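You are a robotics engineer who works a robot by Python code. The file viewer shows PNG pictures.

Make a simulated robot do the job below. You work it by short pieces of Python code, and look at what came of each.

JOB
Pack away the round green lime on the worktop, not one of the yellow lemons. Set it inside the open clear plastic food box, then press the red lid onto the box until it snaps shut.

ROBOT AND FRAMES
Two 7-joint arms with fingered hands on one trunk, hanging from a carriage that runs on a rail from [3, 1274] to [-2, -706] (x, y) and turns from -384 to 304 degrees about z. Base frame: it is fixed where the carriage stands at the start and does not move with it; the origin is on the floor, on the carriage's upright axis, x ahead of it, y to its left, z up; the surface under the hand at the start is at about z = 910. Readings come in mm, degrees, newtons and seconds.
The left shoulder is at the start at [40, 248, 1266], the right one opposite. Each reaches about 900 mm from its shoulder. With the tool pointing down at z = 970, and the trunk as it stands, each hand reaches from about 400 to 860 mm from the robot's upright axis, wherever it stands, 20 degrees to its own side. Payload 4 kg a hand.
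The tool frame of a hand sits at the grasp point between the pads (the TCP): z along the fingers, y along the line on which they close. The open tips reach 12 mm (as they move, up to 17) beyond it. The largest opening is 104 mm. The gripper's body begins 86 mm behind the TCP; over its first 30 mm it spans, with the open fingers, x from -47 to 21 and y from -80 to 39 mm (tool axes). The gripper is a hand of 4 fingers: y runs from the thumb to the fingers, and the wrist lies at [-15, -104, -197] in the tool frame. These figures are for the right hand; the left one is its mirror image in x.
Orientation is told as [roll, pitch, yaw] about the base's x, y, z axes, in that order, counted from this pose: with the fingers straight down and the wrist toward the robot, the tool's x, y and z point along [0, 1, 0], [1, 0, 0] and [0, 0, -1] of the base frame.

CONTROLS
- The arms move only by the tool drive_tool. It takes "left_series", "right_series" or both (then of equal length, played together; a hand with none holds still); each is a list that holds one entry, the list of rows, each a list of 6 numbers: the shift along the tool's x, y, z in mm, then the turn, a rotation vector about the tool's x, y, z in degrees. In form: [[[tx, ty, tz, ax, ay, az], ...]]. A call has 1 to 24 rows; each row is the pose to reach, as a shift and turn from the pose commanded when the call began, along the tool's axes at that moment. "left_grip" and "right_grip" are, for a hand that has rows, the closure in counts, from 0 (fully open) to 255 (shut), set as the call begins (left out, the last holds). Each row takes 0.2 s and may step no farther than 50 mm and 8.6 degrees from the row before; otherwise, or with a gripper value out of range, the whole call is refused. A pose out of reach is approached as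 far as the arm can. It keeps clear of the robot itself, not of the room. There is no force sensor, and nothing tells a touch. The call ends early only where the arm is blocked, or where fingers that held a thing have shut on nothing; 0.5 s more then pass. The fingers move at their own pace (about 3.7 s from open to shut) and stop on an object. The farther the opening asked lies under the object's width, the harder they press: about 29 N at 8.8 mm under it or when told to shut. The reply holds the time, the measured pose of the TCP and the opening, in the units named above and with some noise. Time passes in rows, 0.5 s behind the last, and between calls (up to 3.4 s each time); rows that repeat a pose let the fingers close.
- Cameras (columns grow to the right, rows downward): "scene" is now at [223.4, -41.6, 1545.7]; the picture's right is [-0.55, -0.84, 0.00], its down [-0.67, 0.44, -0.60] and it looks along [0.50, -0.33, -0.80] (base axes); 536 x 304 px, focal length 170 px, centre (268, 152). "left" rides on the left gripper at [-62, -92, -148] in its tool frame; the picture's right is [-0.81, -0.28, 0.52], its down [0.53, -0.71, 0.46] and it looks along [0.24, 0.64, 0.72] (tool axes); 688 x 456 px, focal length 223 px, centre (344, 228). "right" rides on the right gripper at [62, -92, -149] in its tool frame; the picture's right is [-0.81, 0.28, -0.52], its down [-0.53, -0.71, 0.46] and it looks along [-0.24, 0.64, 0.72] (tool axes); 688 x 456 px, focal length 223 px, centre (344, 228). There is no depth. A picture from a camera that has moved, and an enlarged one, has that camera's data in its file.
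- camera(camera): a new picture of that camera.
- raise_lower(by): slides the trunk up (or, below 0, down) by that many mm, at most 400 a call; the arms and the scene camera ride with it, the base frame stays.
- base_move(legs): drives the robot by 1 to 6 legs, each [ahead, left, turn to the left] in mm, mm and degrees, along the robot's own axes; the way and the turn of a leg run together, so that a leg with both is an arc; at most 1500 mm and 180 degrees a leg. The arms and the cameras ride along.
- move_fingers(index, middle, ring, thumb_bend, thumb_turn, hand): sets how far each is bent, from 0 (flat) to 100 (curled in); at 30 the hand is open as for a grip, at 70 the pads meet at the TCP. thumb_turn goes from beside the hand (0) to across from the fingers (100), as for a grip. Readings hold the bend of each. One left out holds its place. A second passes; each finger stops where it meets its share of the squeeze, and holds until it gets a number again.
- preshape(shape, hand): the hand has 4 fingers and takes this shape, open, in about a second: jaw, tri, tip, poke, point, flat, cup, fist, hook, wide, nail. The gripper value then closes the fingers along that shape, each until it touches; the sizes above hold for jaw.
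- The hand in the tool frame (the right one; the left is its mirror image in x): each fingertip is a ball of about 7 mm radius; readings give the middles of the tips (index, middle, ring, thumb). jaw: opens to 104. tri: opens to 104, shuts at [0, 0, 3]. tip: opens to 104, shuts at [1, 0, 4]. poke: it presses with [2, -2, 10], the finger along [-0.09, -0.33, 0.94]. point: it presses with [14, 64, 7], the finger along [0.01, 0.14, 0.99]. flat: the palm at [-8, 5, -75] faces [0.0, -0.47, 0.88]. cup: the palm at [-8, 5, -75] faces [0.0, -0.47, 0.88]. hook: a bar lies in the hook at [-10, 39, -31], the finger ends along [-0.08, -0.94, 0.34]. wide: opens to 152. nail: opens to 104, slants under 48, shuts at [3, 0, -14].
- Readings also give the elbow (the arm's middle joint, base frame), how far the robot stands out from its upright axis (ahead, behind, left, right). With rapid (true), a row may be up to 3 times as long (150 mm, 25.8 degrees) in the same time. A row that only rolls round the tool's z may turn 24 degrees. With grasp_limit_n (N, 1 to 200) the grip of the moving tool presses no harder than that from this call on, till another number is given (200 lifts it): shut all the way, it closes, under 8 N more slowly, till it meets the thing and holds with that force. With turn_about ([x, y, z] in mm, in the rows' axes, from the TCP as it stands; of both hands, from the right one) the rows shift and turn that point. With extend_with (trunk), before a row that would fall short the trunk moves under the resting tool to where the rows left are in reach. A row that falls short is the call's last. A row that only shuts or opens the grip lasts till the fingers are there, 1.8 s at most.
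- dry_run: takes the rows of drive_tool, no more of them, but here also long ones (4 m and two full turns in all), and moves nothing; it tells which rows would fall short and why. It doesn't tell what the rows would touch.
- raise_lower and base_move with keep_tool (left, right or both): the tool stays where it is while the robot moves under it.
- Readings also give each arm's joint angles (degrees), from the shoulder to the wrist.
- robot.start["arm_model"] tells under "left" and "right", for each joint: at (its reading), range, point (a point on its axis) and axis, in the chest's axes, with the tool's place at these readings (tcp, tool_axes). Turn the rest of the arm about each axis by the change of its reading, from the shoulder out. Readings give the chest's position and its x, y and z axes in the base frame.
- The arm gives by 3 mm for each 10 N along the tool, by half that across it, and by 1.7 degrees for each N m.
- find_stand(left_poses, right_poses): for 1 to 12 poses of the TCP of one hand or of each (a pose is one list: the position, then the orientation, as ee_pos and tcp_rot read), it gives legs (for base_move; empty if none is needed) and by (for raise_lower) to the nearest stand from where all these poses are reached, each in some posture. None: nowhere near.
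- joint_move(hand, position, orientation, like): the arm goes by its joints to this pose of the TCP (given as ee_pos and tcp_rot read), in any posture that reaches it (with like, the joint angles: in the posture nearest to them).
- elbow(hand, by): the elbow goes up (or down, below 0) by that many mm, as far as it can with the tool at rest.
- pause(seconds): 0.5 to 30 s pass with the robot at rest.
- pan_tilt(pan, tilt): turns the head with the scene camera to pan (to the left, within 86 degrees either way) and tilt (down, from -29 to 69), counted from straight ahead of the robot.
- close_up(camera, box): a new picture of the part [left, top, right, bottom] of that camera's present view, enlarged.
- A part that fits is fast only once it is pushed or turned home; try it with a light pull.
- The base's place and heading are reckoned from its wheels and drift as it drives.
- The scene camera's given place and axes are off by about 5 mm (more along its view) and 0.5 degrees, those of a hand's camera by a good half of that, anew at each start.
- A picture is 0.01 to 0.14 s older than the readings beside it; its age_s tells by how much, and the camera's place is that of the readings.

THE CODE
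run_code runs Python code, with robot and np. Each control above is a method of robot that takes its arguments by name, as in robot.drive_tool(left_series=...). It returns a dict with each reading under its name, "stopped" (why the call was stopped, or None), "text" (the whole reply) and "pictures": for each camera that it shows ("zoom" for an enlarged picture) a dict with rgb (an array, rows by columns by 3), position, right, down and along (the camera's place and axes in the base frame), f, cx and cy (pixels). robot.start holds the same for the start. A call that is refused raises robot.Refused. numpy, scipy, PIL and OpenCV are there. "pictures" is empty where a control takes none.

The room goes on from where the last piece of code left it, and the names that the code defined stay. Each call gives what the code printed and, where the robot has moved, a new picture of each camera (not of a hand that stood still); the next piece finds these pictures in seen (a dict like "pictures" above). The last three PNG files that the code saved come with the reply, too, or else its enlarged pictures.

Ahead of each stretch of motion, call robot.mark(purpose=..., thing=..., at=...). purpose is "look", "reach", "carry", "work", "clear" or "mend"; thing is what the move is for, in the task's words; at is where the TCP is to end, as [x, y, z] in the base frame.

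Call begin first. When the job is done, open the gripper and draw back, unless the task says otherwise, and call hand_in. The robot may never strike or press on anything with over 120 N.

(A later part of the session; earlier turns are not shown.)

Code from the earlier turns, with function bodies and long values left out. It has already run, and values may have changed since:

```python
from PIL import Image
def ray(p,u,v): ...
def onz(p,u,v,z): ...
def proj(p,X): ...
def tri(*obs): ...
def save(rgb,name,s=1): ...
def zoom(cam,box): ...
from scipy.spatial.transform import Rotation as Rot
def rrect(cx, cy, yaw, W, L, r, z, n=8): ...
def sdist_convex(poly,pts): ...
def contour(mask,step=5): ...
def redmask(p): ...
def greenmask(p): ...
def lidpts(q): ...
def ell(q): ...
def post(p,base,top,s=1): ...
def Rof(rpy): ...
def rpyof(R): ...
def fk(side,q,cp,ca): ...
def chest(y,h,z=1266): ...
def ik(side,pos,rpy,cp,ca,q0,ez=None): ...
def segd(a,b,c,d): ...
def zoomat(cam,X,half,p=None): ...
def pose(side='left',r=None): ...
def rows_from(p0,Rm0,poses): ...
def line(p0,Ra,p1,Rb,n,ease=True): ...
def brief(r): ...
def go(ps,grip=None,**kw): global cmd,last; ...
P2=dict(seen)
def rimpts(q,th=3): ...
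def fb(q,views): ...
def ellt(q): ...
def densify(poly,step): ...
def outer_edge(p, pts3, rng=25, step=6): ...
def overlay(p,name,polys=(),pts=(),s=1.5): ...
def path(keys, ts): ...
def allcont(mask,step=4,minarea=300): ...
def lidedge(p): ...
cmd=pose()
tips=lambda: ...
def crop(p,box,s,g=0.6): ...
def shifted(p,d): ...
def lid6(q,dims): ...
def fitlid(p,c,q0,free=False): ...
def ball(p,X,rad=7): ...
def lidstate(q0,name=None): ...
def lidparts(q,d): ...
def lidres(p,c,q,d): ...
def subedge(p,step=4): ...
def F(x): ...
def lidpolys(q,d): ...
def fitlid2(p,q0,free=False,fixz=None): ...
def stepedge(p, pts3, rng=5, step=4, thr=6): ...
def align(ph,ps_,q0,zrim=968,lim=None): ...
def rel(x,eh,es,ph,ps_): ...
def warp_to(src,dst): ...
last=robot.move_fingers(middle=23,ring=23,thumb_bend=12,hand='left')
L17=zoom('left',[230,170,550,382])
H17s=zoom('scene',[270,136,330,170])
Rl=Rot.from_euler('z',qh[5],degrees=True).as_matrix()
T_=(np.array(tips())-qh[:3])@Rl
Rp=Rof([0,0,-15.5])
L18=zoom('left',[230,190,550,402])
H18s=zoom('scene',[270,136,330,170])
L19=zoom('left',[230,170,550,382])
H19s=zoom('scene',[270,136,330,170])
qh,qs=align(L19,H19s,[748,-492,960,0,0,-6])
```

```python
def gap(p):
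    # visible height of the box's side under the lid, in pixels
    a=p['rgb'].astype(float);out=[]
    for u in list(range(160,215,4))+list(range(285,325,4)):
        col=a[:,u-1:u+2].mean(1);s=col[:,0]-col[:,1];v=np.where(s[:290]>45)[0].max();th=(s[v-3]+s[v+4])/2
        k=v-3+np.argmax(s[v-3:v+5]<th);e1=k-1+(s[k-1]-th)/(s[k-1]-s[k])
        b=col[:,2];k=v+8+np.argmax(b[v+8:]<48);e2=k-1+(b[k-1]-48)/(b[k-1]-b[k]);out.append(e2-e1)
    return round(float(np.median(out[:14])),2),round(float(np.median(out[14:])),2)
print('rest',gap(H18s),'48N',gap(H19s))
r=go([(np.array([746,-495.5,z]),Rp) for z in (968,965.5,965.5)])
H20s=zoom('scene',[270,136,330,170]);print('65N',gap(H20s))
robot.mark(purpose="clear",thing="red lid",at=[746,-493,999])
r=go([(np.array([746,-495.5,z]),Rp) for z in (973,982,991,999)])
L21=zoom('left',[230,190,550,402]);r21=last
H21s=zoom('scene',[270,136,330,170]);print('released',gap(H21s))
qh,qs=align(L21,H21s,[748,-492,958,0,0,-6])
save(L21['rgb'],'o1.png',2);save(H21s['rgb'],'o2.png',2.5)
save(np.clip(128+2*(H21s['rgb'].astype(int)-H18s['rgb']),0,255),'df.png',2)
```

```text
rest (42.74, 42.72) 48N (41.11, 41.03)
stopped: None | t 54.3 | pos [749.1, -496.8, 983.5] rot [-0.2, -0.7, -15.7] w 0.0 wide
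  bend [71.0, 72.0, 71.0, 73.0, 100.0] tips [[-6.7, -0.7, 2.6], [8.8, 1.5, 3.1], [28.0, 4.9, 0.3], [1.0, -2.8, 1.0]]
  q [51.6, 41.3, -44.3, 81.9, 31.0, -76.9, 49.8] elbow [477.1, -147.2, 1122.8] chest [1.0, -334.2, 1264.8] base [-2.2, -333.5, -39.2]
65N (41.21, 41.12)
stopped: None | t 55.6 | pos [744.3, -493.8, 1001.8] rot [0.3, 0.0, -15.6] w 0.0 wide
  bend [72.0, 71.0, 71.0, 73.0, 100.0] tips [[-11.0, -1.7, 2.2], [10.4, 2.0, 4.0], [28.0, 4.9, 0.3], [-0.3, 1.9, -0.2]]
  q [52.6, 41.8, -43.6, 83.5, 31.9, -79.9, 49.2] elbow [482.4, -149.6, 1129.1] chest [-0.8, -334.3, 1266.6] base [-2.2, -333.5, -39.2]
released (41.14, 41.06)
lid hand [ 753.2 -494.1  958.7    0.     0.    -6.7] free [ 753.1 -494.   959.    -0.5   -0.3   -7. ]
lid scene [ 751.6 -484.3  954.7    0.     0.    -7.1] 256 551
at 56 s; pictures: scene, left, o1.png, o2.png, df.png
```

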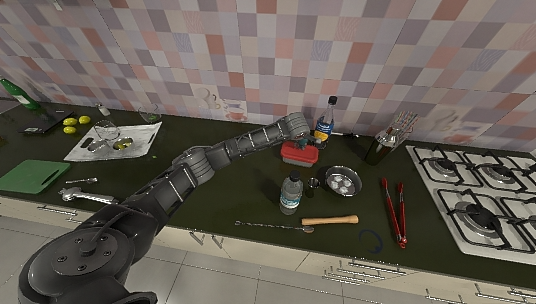

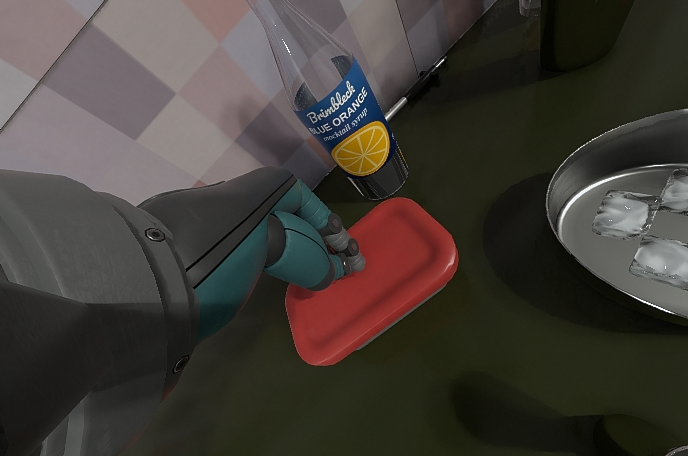

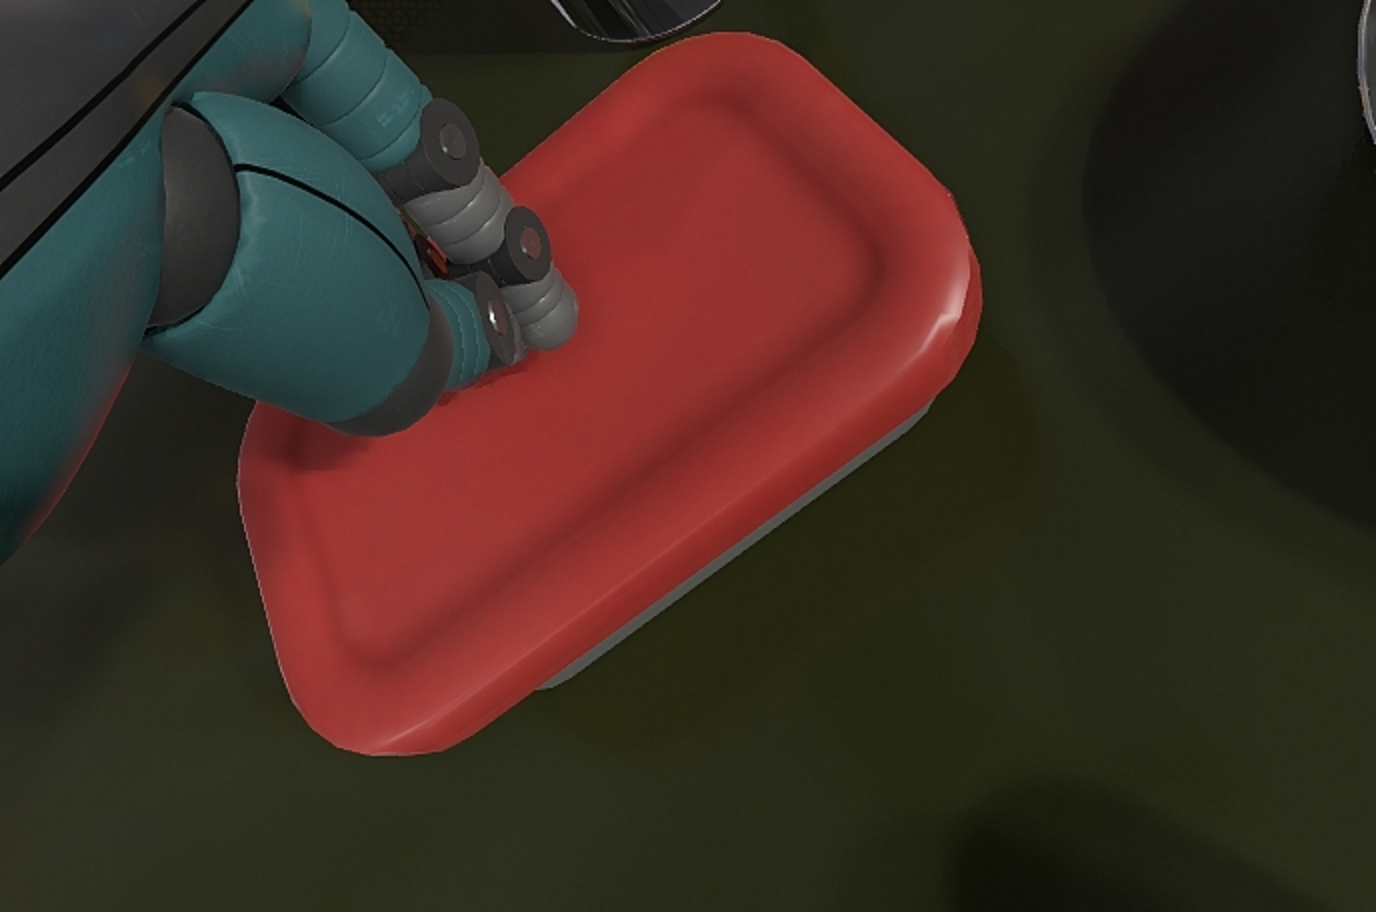

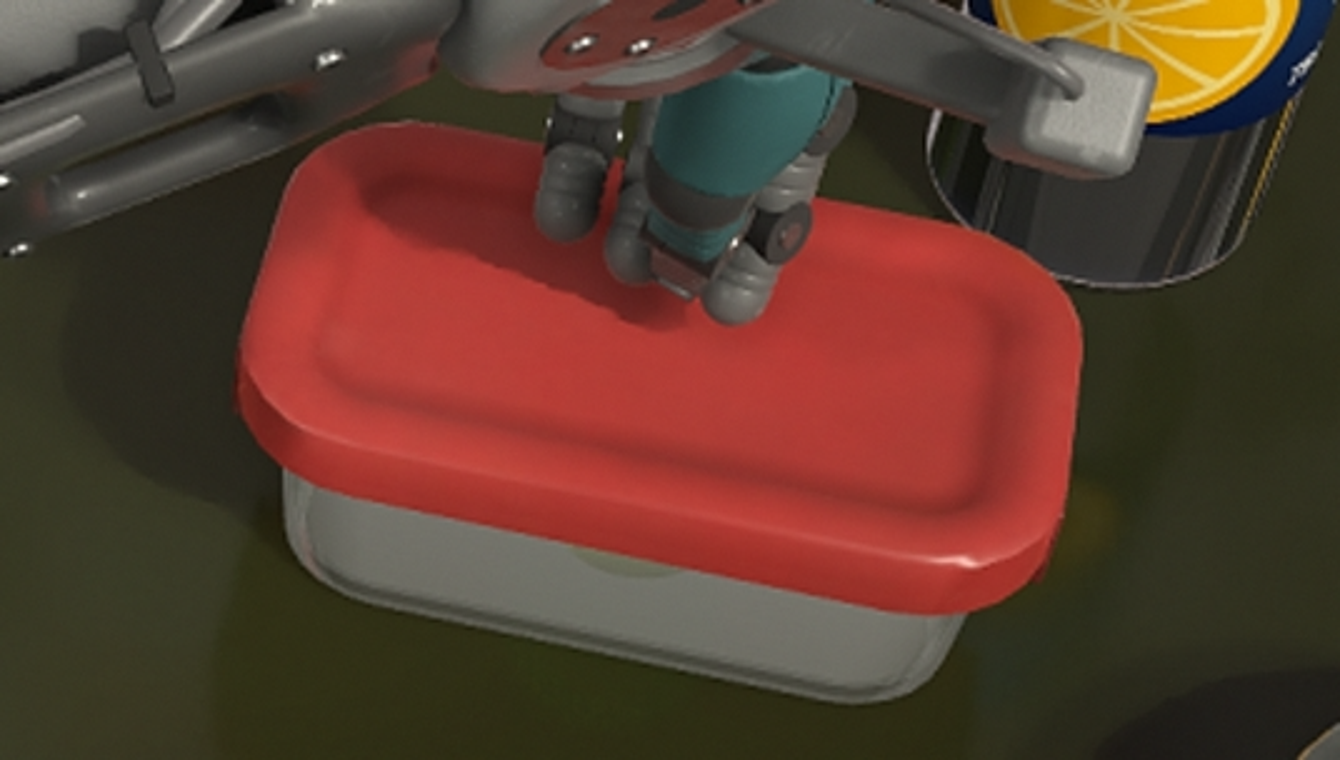

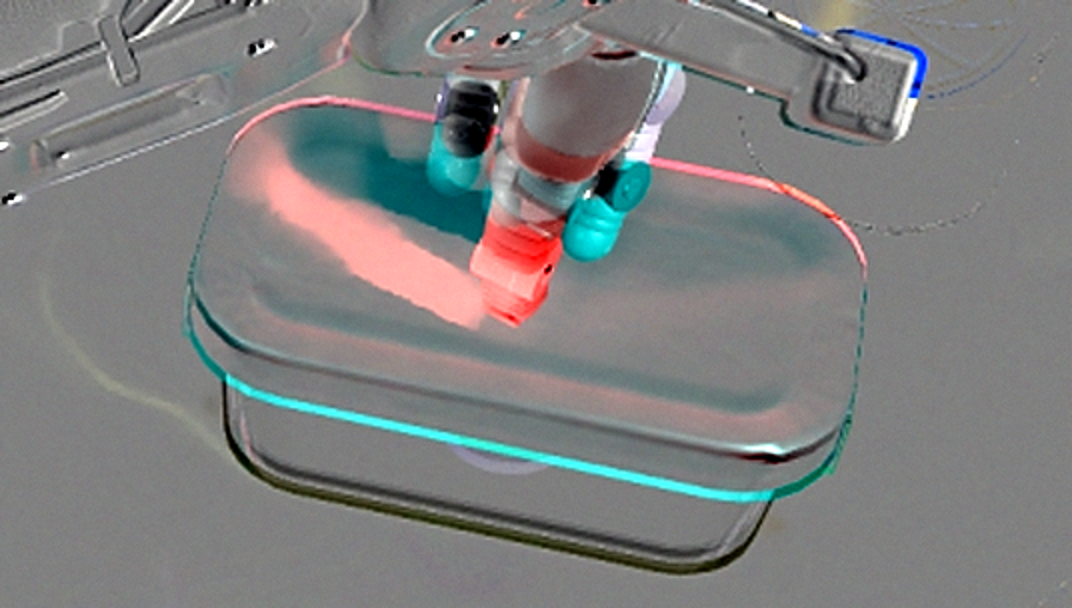

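```python
cmd=pose()
Rq=Rof([0,-3.5,-16.2]);pq=qh[:3]-Rq@np.array([9.8,5.5,8]);print(pq)
robot.mark(purpose="reach",thing="red lid",at=[float(x) for x in pq])
r=go(line(*cmd,[pq[0],pq[1],997],Rq,12),grip=45)
if r['left_grip_width']>116:
    r=go(line(*cmd,pq,Rq,4),grasp_limit_n=8)
L22=zoom('left',[230,170,550,382]);H22s=zoom('scene',[270,136,330,170])
q22=fitlid2(L22,qh);Rl=Rot.from_euler('z',q22[5],degrees=True).as_matrix();print(q22,(np.array(tips())-q22[:3])@Rl)
```

```text
[ 744.7 -501.9  966.3]
stopped: None | t 58.5 | pos [745.2, -502.3, 994.3] rot [0.0, -3.5, -16.2] w 125.4 wide
  bend [24.0, 24.0, 23.0, 0.0, 100.0] tips [[-5.6, 68.1, -3.6], [11.7, 69.9, -3.1], [29.1, 69.7, -5.5], [0.0, -70.6, -4.4]]
  q [51.3, 41.5, -44.3, 84.4, 28.5, -76.6, 51.0] elbow [478.9, -150.4, 1122.5] chest [-0.8, -334.4, 1266.7] base [-2.2, -333.5, -39.2]
stopped: None | t 59.6 | pos [746.3, -501.2, 965.4] rot [0.0, -3.5, -16.2] w 125.4 wide
  bend [24.0, 24.0, 23.0, 0.0, 100.0] tips [[-5.6, 68.1, -3.6], [11.7, 69.9, -3.1], [29.1, 69.7, -5.5], [0.0, -70.6, -4.4]]
  q [48.8, 41.0, -44.7, 82.8, 26.9, -73.4, 51.8] elbow [472.3, -146.4, 1112.4] chest [-0.8, -334.4, 1266.7] base [-2.2, -333.5, -39.2]
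[ 753.1 -493.   958.7    0.     0.    -6.8] [[ 60.2 -25.5  14.4]
 [ 64.8  -8.7  14.1]
 [ 67.3   8.5  16.4]
 [-75.6   2.6   6.8]]
at 60 s; pictures: scene, left, 134_zoom.png, 135_zoom.png
```

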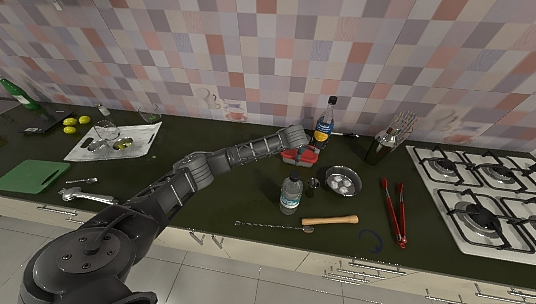

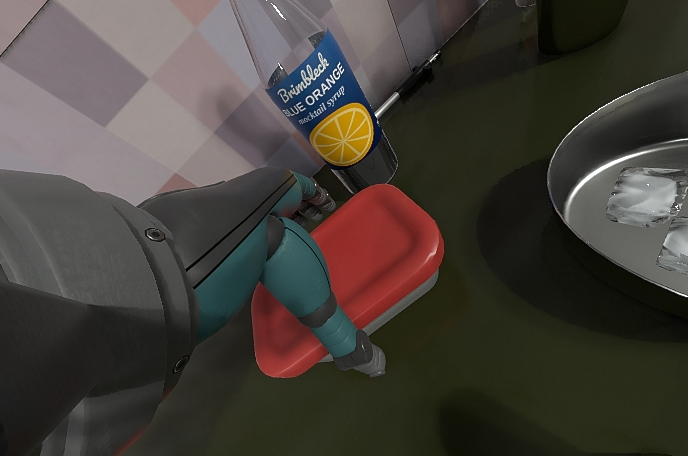

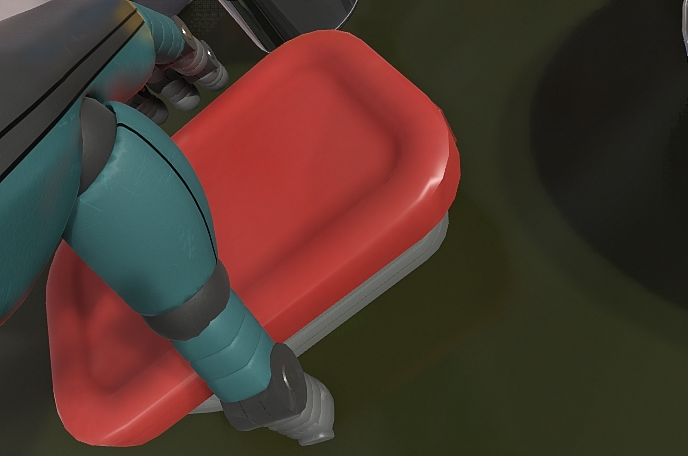

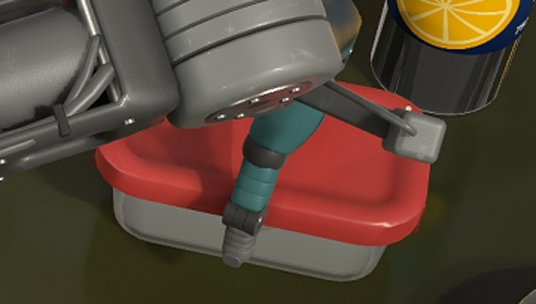

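```python
robot.mark(purpose="work",thing="red lid",at=[float(pq[0]),float(pq[1]),float(pq[2]+9)])
last=robot.move_fingers(middle=37,ring=39,thumb_bend=39,hand='left');brief(last)
last=robot.pause(seconds=0.6);brief(last)
H23s=zoom('scene',[270,136,330,170])
r=go([(pq+[0,0,h],Rq) for h in (2,5,9)])
H24s=zoom('scene',[270,136,330,170]);L24=zoom('left',[230,170,550,382])
print('gripped',gap(H23s),'pulled',gap(H24s))
q24=fitlid2(L24,q22+[0,0,8,0,0,0],True);print(q24)
im=Image.new('RGB',(1072,304));im.paste(Image.fromarray(H23s['rgb']),(0,0));im.paste(Image.fromarray(H24s['rgb']),(536,0));save(im,'pull.png',1.8)
save(np.clip(128+2*(H24s['rgb'].astype(int)-H23s['rgb']),0,255),'df.png',2)
```

```text
stopped: None | t 60.9 | pos [746.4, -500.9, 965.5] rot [0.0, -3.5, -16.2] w 113.9 fingers
  bend [24.0, 32.0, 35.0, 38.0, 100.0] tips [[-5.6, 68.1, -3.6], [11.0, 56.0, 2.4], [28.2, 53.7, -0.5], [7.2, -58.4, 0.3]]
  q [48.8, 41.1, -44.7, 82.8, 26.9, -73.4, 51.8] elbow [472.3, -146.4, 1112.4] chest [-0.8, -334.4, 1266.7] base [-2.2, -333.5, -39.2]
stopped: None | t 61.5 | pos [747.1, -501.0, 964.8] rot [0.0, -3.4, -16.2] w 111.6 fingers
  bend [24.0, 34.0, 37.0, 35.0, 99.0] tips [[-5.6, 68.1, -3.6], [10.3, 54.2, 3.5], [28.1, 51.0, 0.2], [4.7, -56.0, 1.5]]
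  q [48.9, 41.1, -44.7, 82.9, 27.0, -73.5, 51.7] elbow [476.5, -146.2, 1114.5] chest [-0.7, -334.3, 1266.7] base [-2.2, -333.4, -39.2]
stopped: None | t 62.4 | pos [746.2, -500.9, 972.9] rot [0.0, -3.4, -16.2] w 108.5 fingers
  bend [24.0, 33.0, 36.0, 40.0, 98.0] tips [[-5.6, 68.1, -3.6], [12.7, 55.3, 3.3], [28.0, 52.2, 0.5], [3.8, -54.3, 1.8]]
  q [49.3, 41.2, -44.4, 83.4, 27.3, -74.4, 51.6] elbow [475.9, -144.2, 1118.0] chest [-0.9, -334.3, 1266.7] base [-2.2, -333.5, -39.2]
gripped (41.05, 41.05) pulled (41.5, 41.28)
[ 754.2 -495.   966.     0.4   -0.6   -4.4]
at 62 s; pictures: scene, left, pull.png, df.png
```

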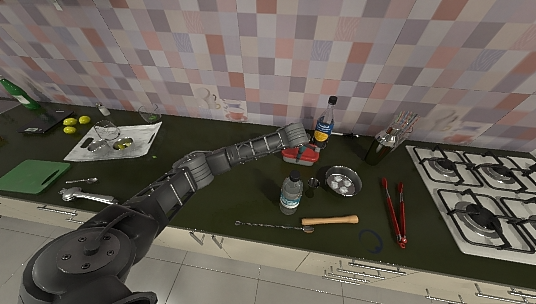

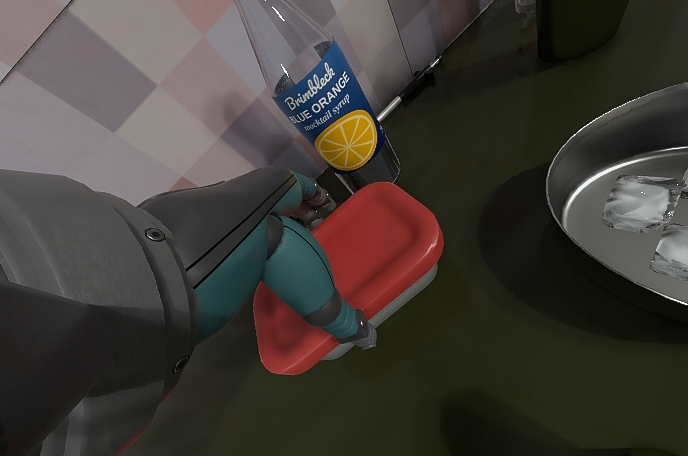

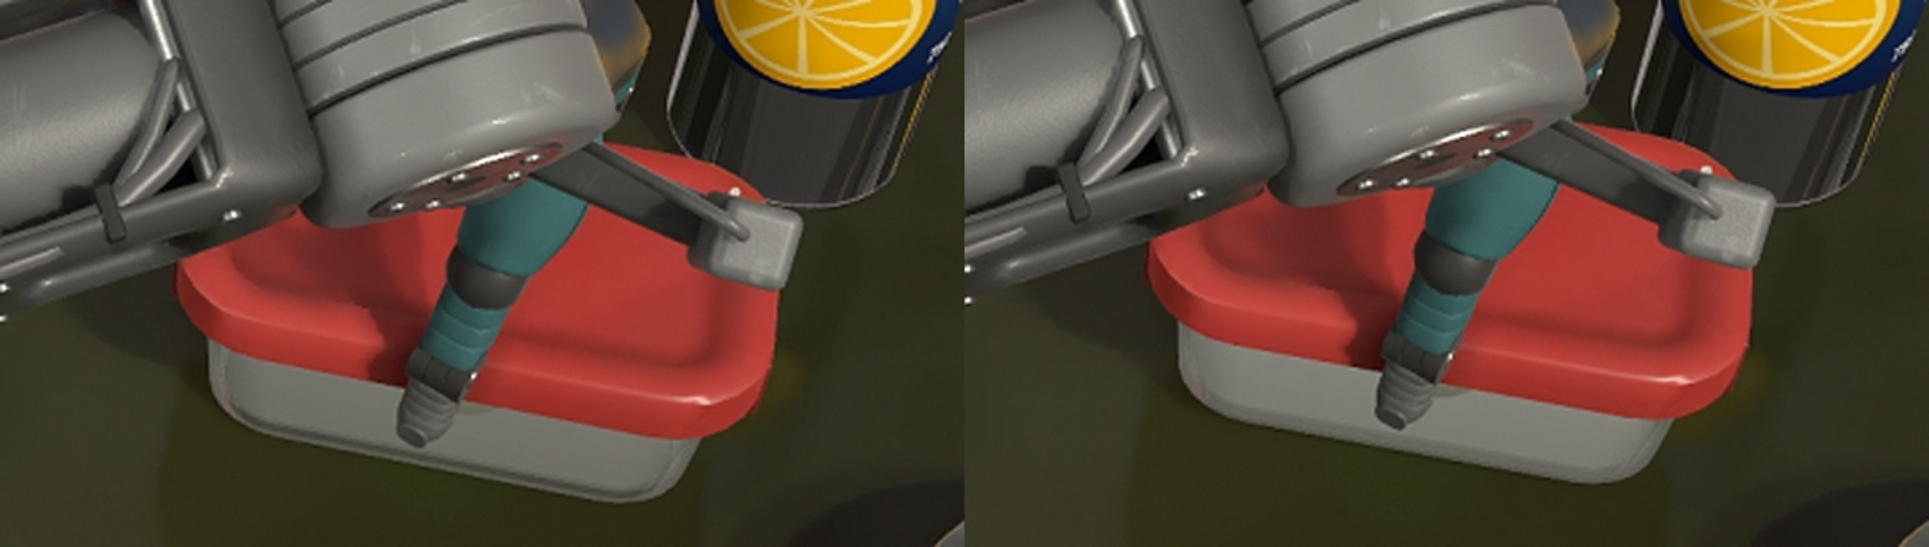

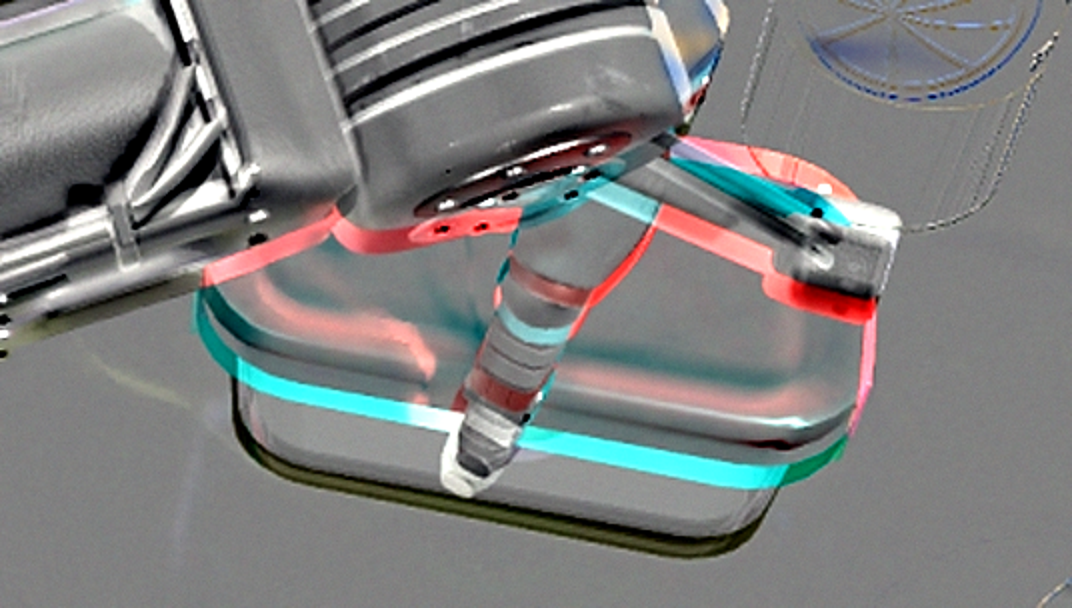

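```python
robot.mark(purpose="carry",thing="clear plastic food box",at=[float(x) for x in pq])
r=go([(pq+[0,0,h],Rq) for h in (5,2,0)])
robot.mark(purpose="clear",thing="red lid",at=[700,-300,1110])
r=go([(pq,Rq)],grip=30)
if r['left_grip_width']>122:
    ps=path([[*pq,0,-3.5,-16.2],[pq[0],pq[1]+2,1015,0,-3.5,-16.2],[735,-440,1080,0,-2,-16.2],[700,-300,1110,0,0,-16.2]],[0,3,6,11])
    r=go(ps)
H25s=zoom('scene',[270,136,330,170]);print(gap(H25s));save(H25s['rgb'],'final_box.png',2)
pl=robot.camera(camera='left')['pictures']['left']
z=zoomat('left',[752,-494,940],110,pl);save(z['rgb'],'final_hand.png',1.5)
sc=robot.camera(camera='scene')['pictures']['scene']
save(np.vstack([P2['scene']['rgb'],sc['rgb']]),'final_cmp.png',2)
```

```text
stopped: None | t 63.2 | pos [747.7, -503.4, 965.4] rot [-0.1, -3.5, -16.2] w 108.5 fingers
  bend [24.0, 33.0, 36.0, 40.0, 98.0] tips [[-5.6, 68.1, -3.6], [12.7, 55.3, 3.3], [28.0, 52.2, 0.5], [3.8, -54.3, 1.8]]
  q [49.6, 41.3, -45.7, 82.7, 27.4, -73.2, 52.3] elbow [475.9, -144.2, 1118.0] chest [-0.9, -334.3, 1267.0] base [-2.2, -333.4, -39.2]
stopped: None | t 64.8 | pos [747.1, -502.0, 965.6] rot [0.0, -3.5, -16.2] w 134.3 wide
  bend [21.0, 22.0, 20.0, 0.0, 100.0] tips [[-5.9, 74.4, -7.2], [11.3, 74.4, -5.4], [26.8, 74.4, -9.3], [1.6, -74.7, -6.4]]
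  q [49.5, 41.3, -45.7, 82.7, 27.4, -73.2, 52.3] elbow [475.9, -144.2, 1118.0] chest [-0.8, -334.4, 1266.9] base [-2.2, -333.5, -39.2]
stopped: None | t 67.5 | pos [703.5, -299.2, 1105.5] rot [-0.2, -0.1, -16.3] w 134.5 wide
  bend [22.0, 22.0, 20.0, 0.0, 100.0] tips [[-6.4, 73.3, -6.5], [11.3, 74.4, -5.4], [26.8, 74.4, -9.3], [1.6, -74.7, -6.4]]
  q [35.3, 81.4, -25.4, 111.7, 59.5, -77.0, 49.1] elbow [431.7, 43.7, 1232.5] chest [-0.7, -334.4, 1266.9] base [-2.2, -333.4, -39.2]
(41.0, 40.83)
at 67 s; pictures: scene, left, final_box.png, final_hand.png, final_cmp.png
```

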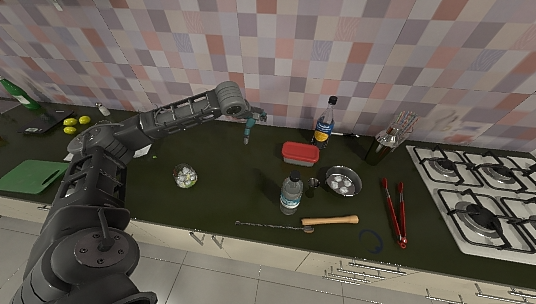

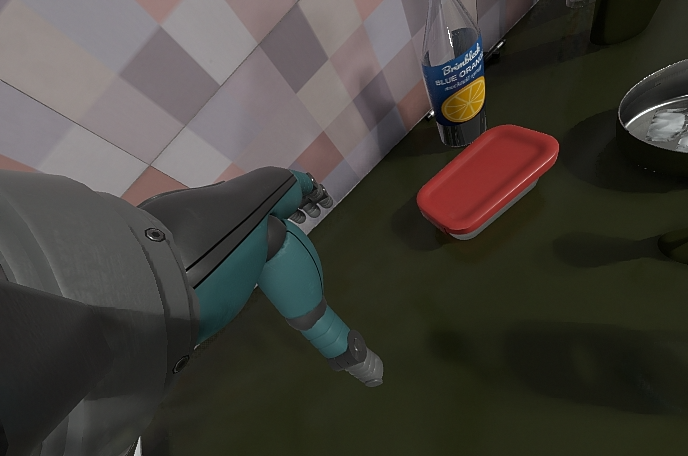

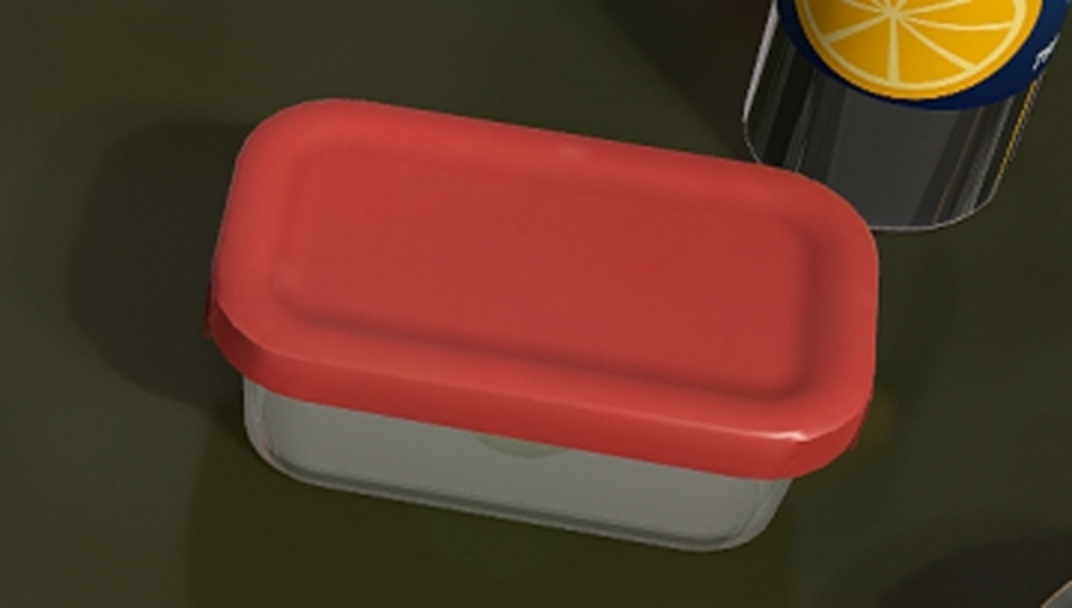

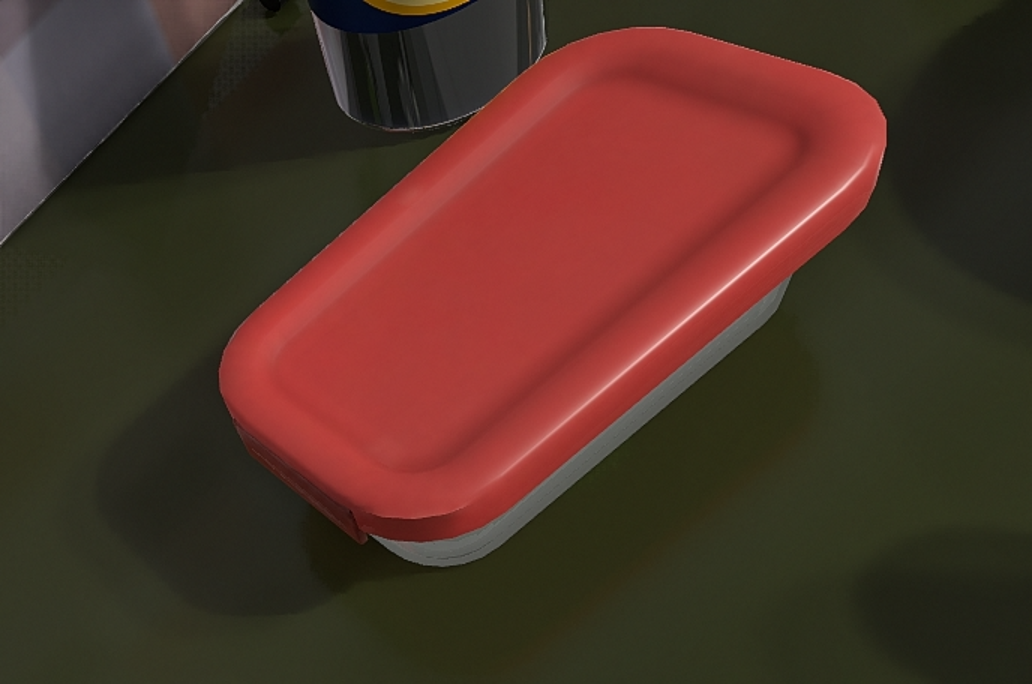

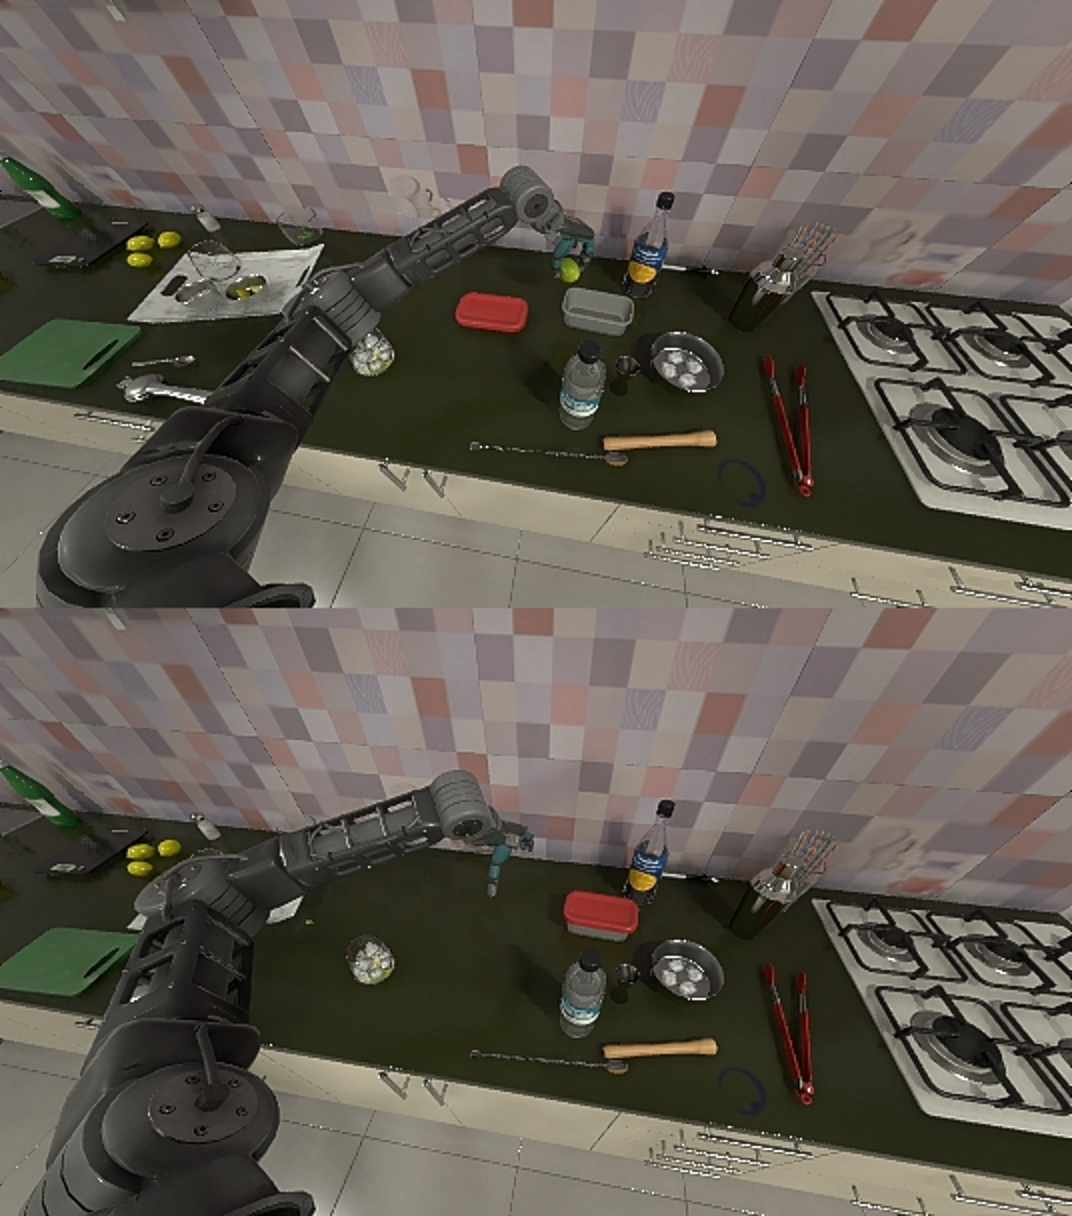

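Request:
hand_in()

```text
Handed in.
```

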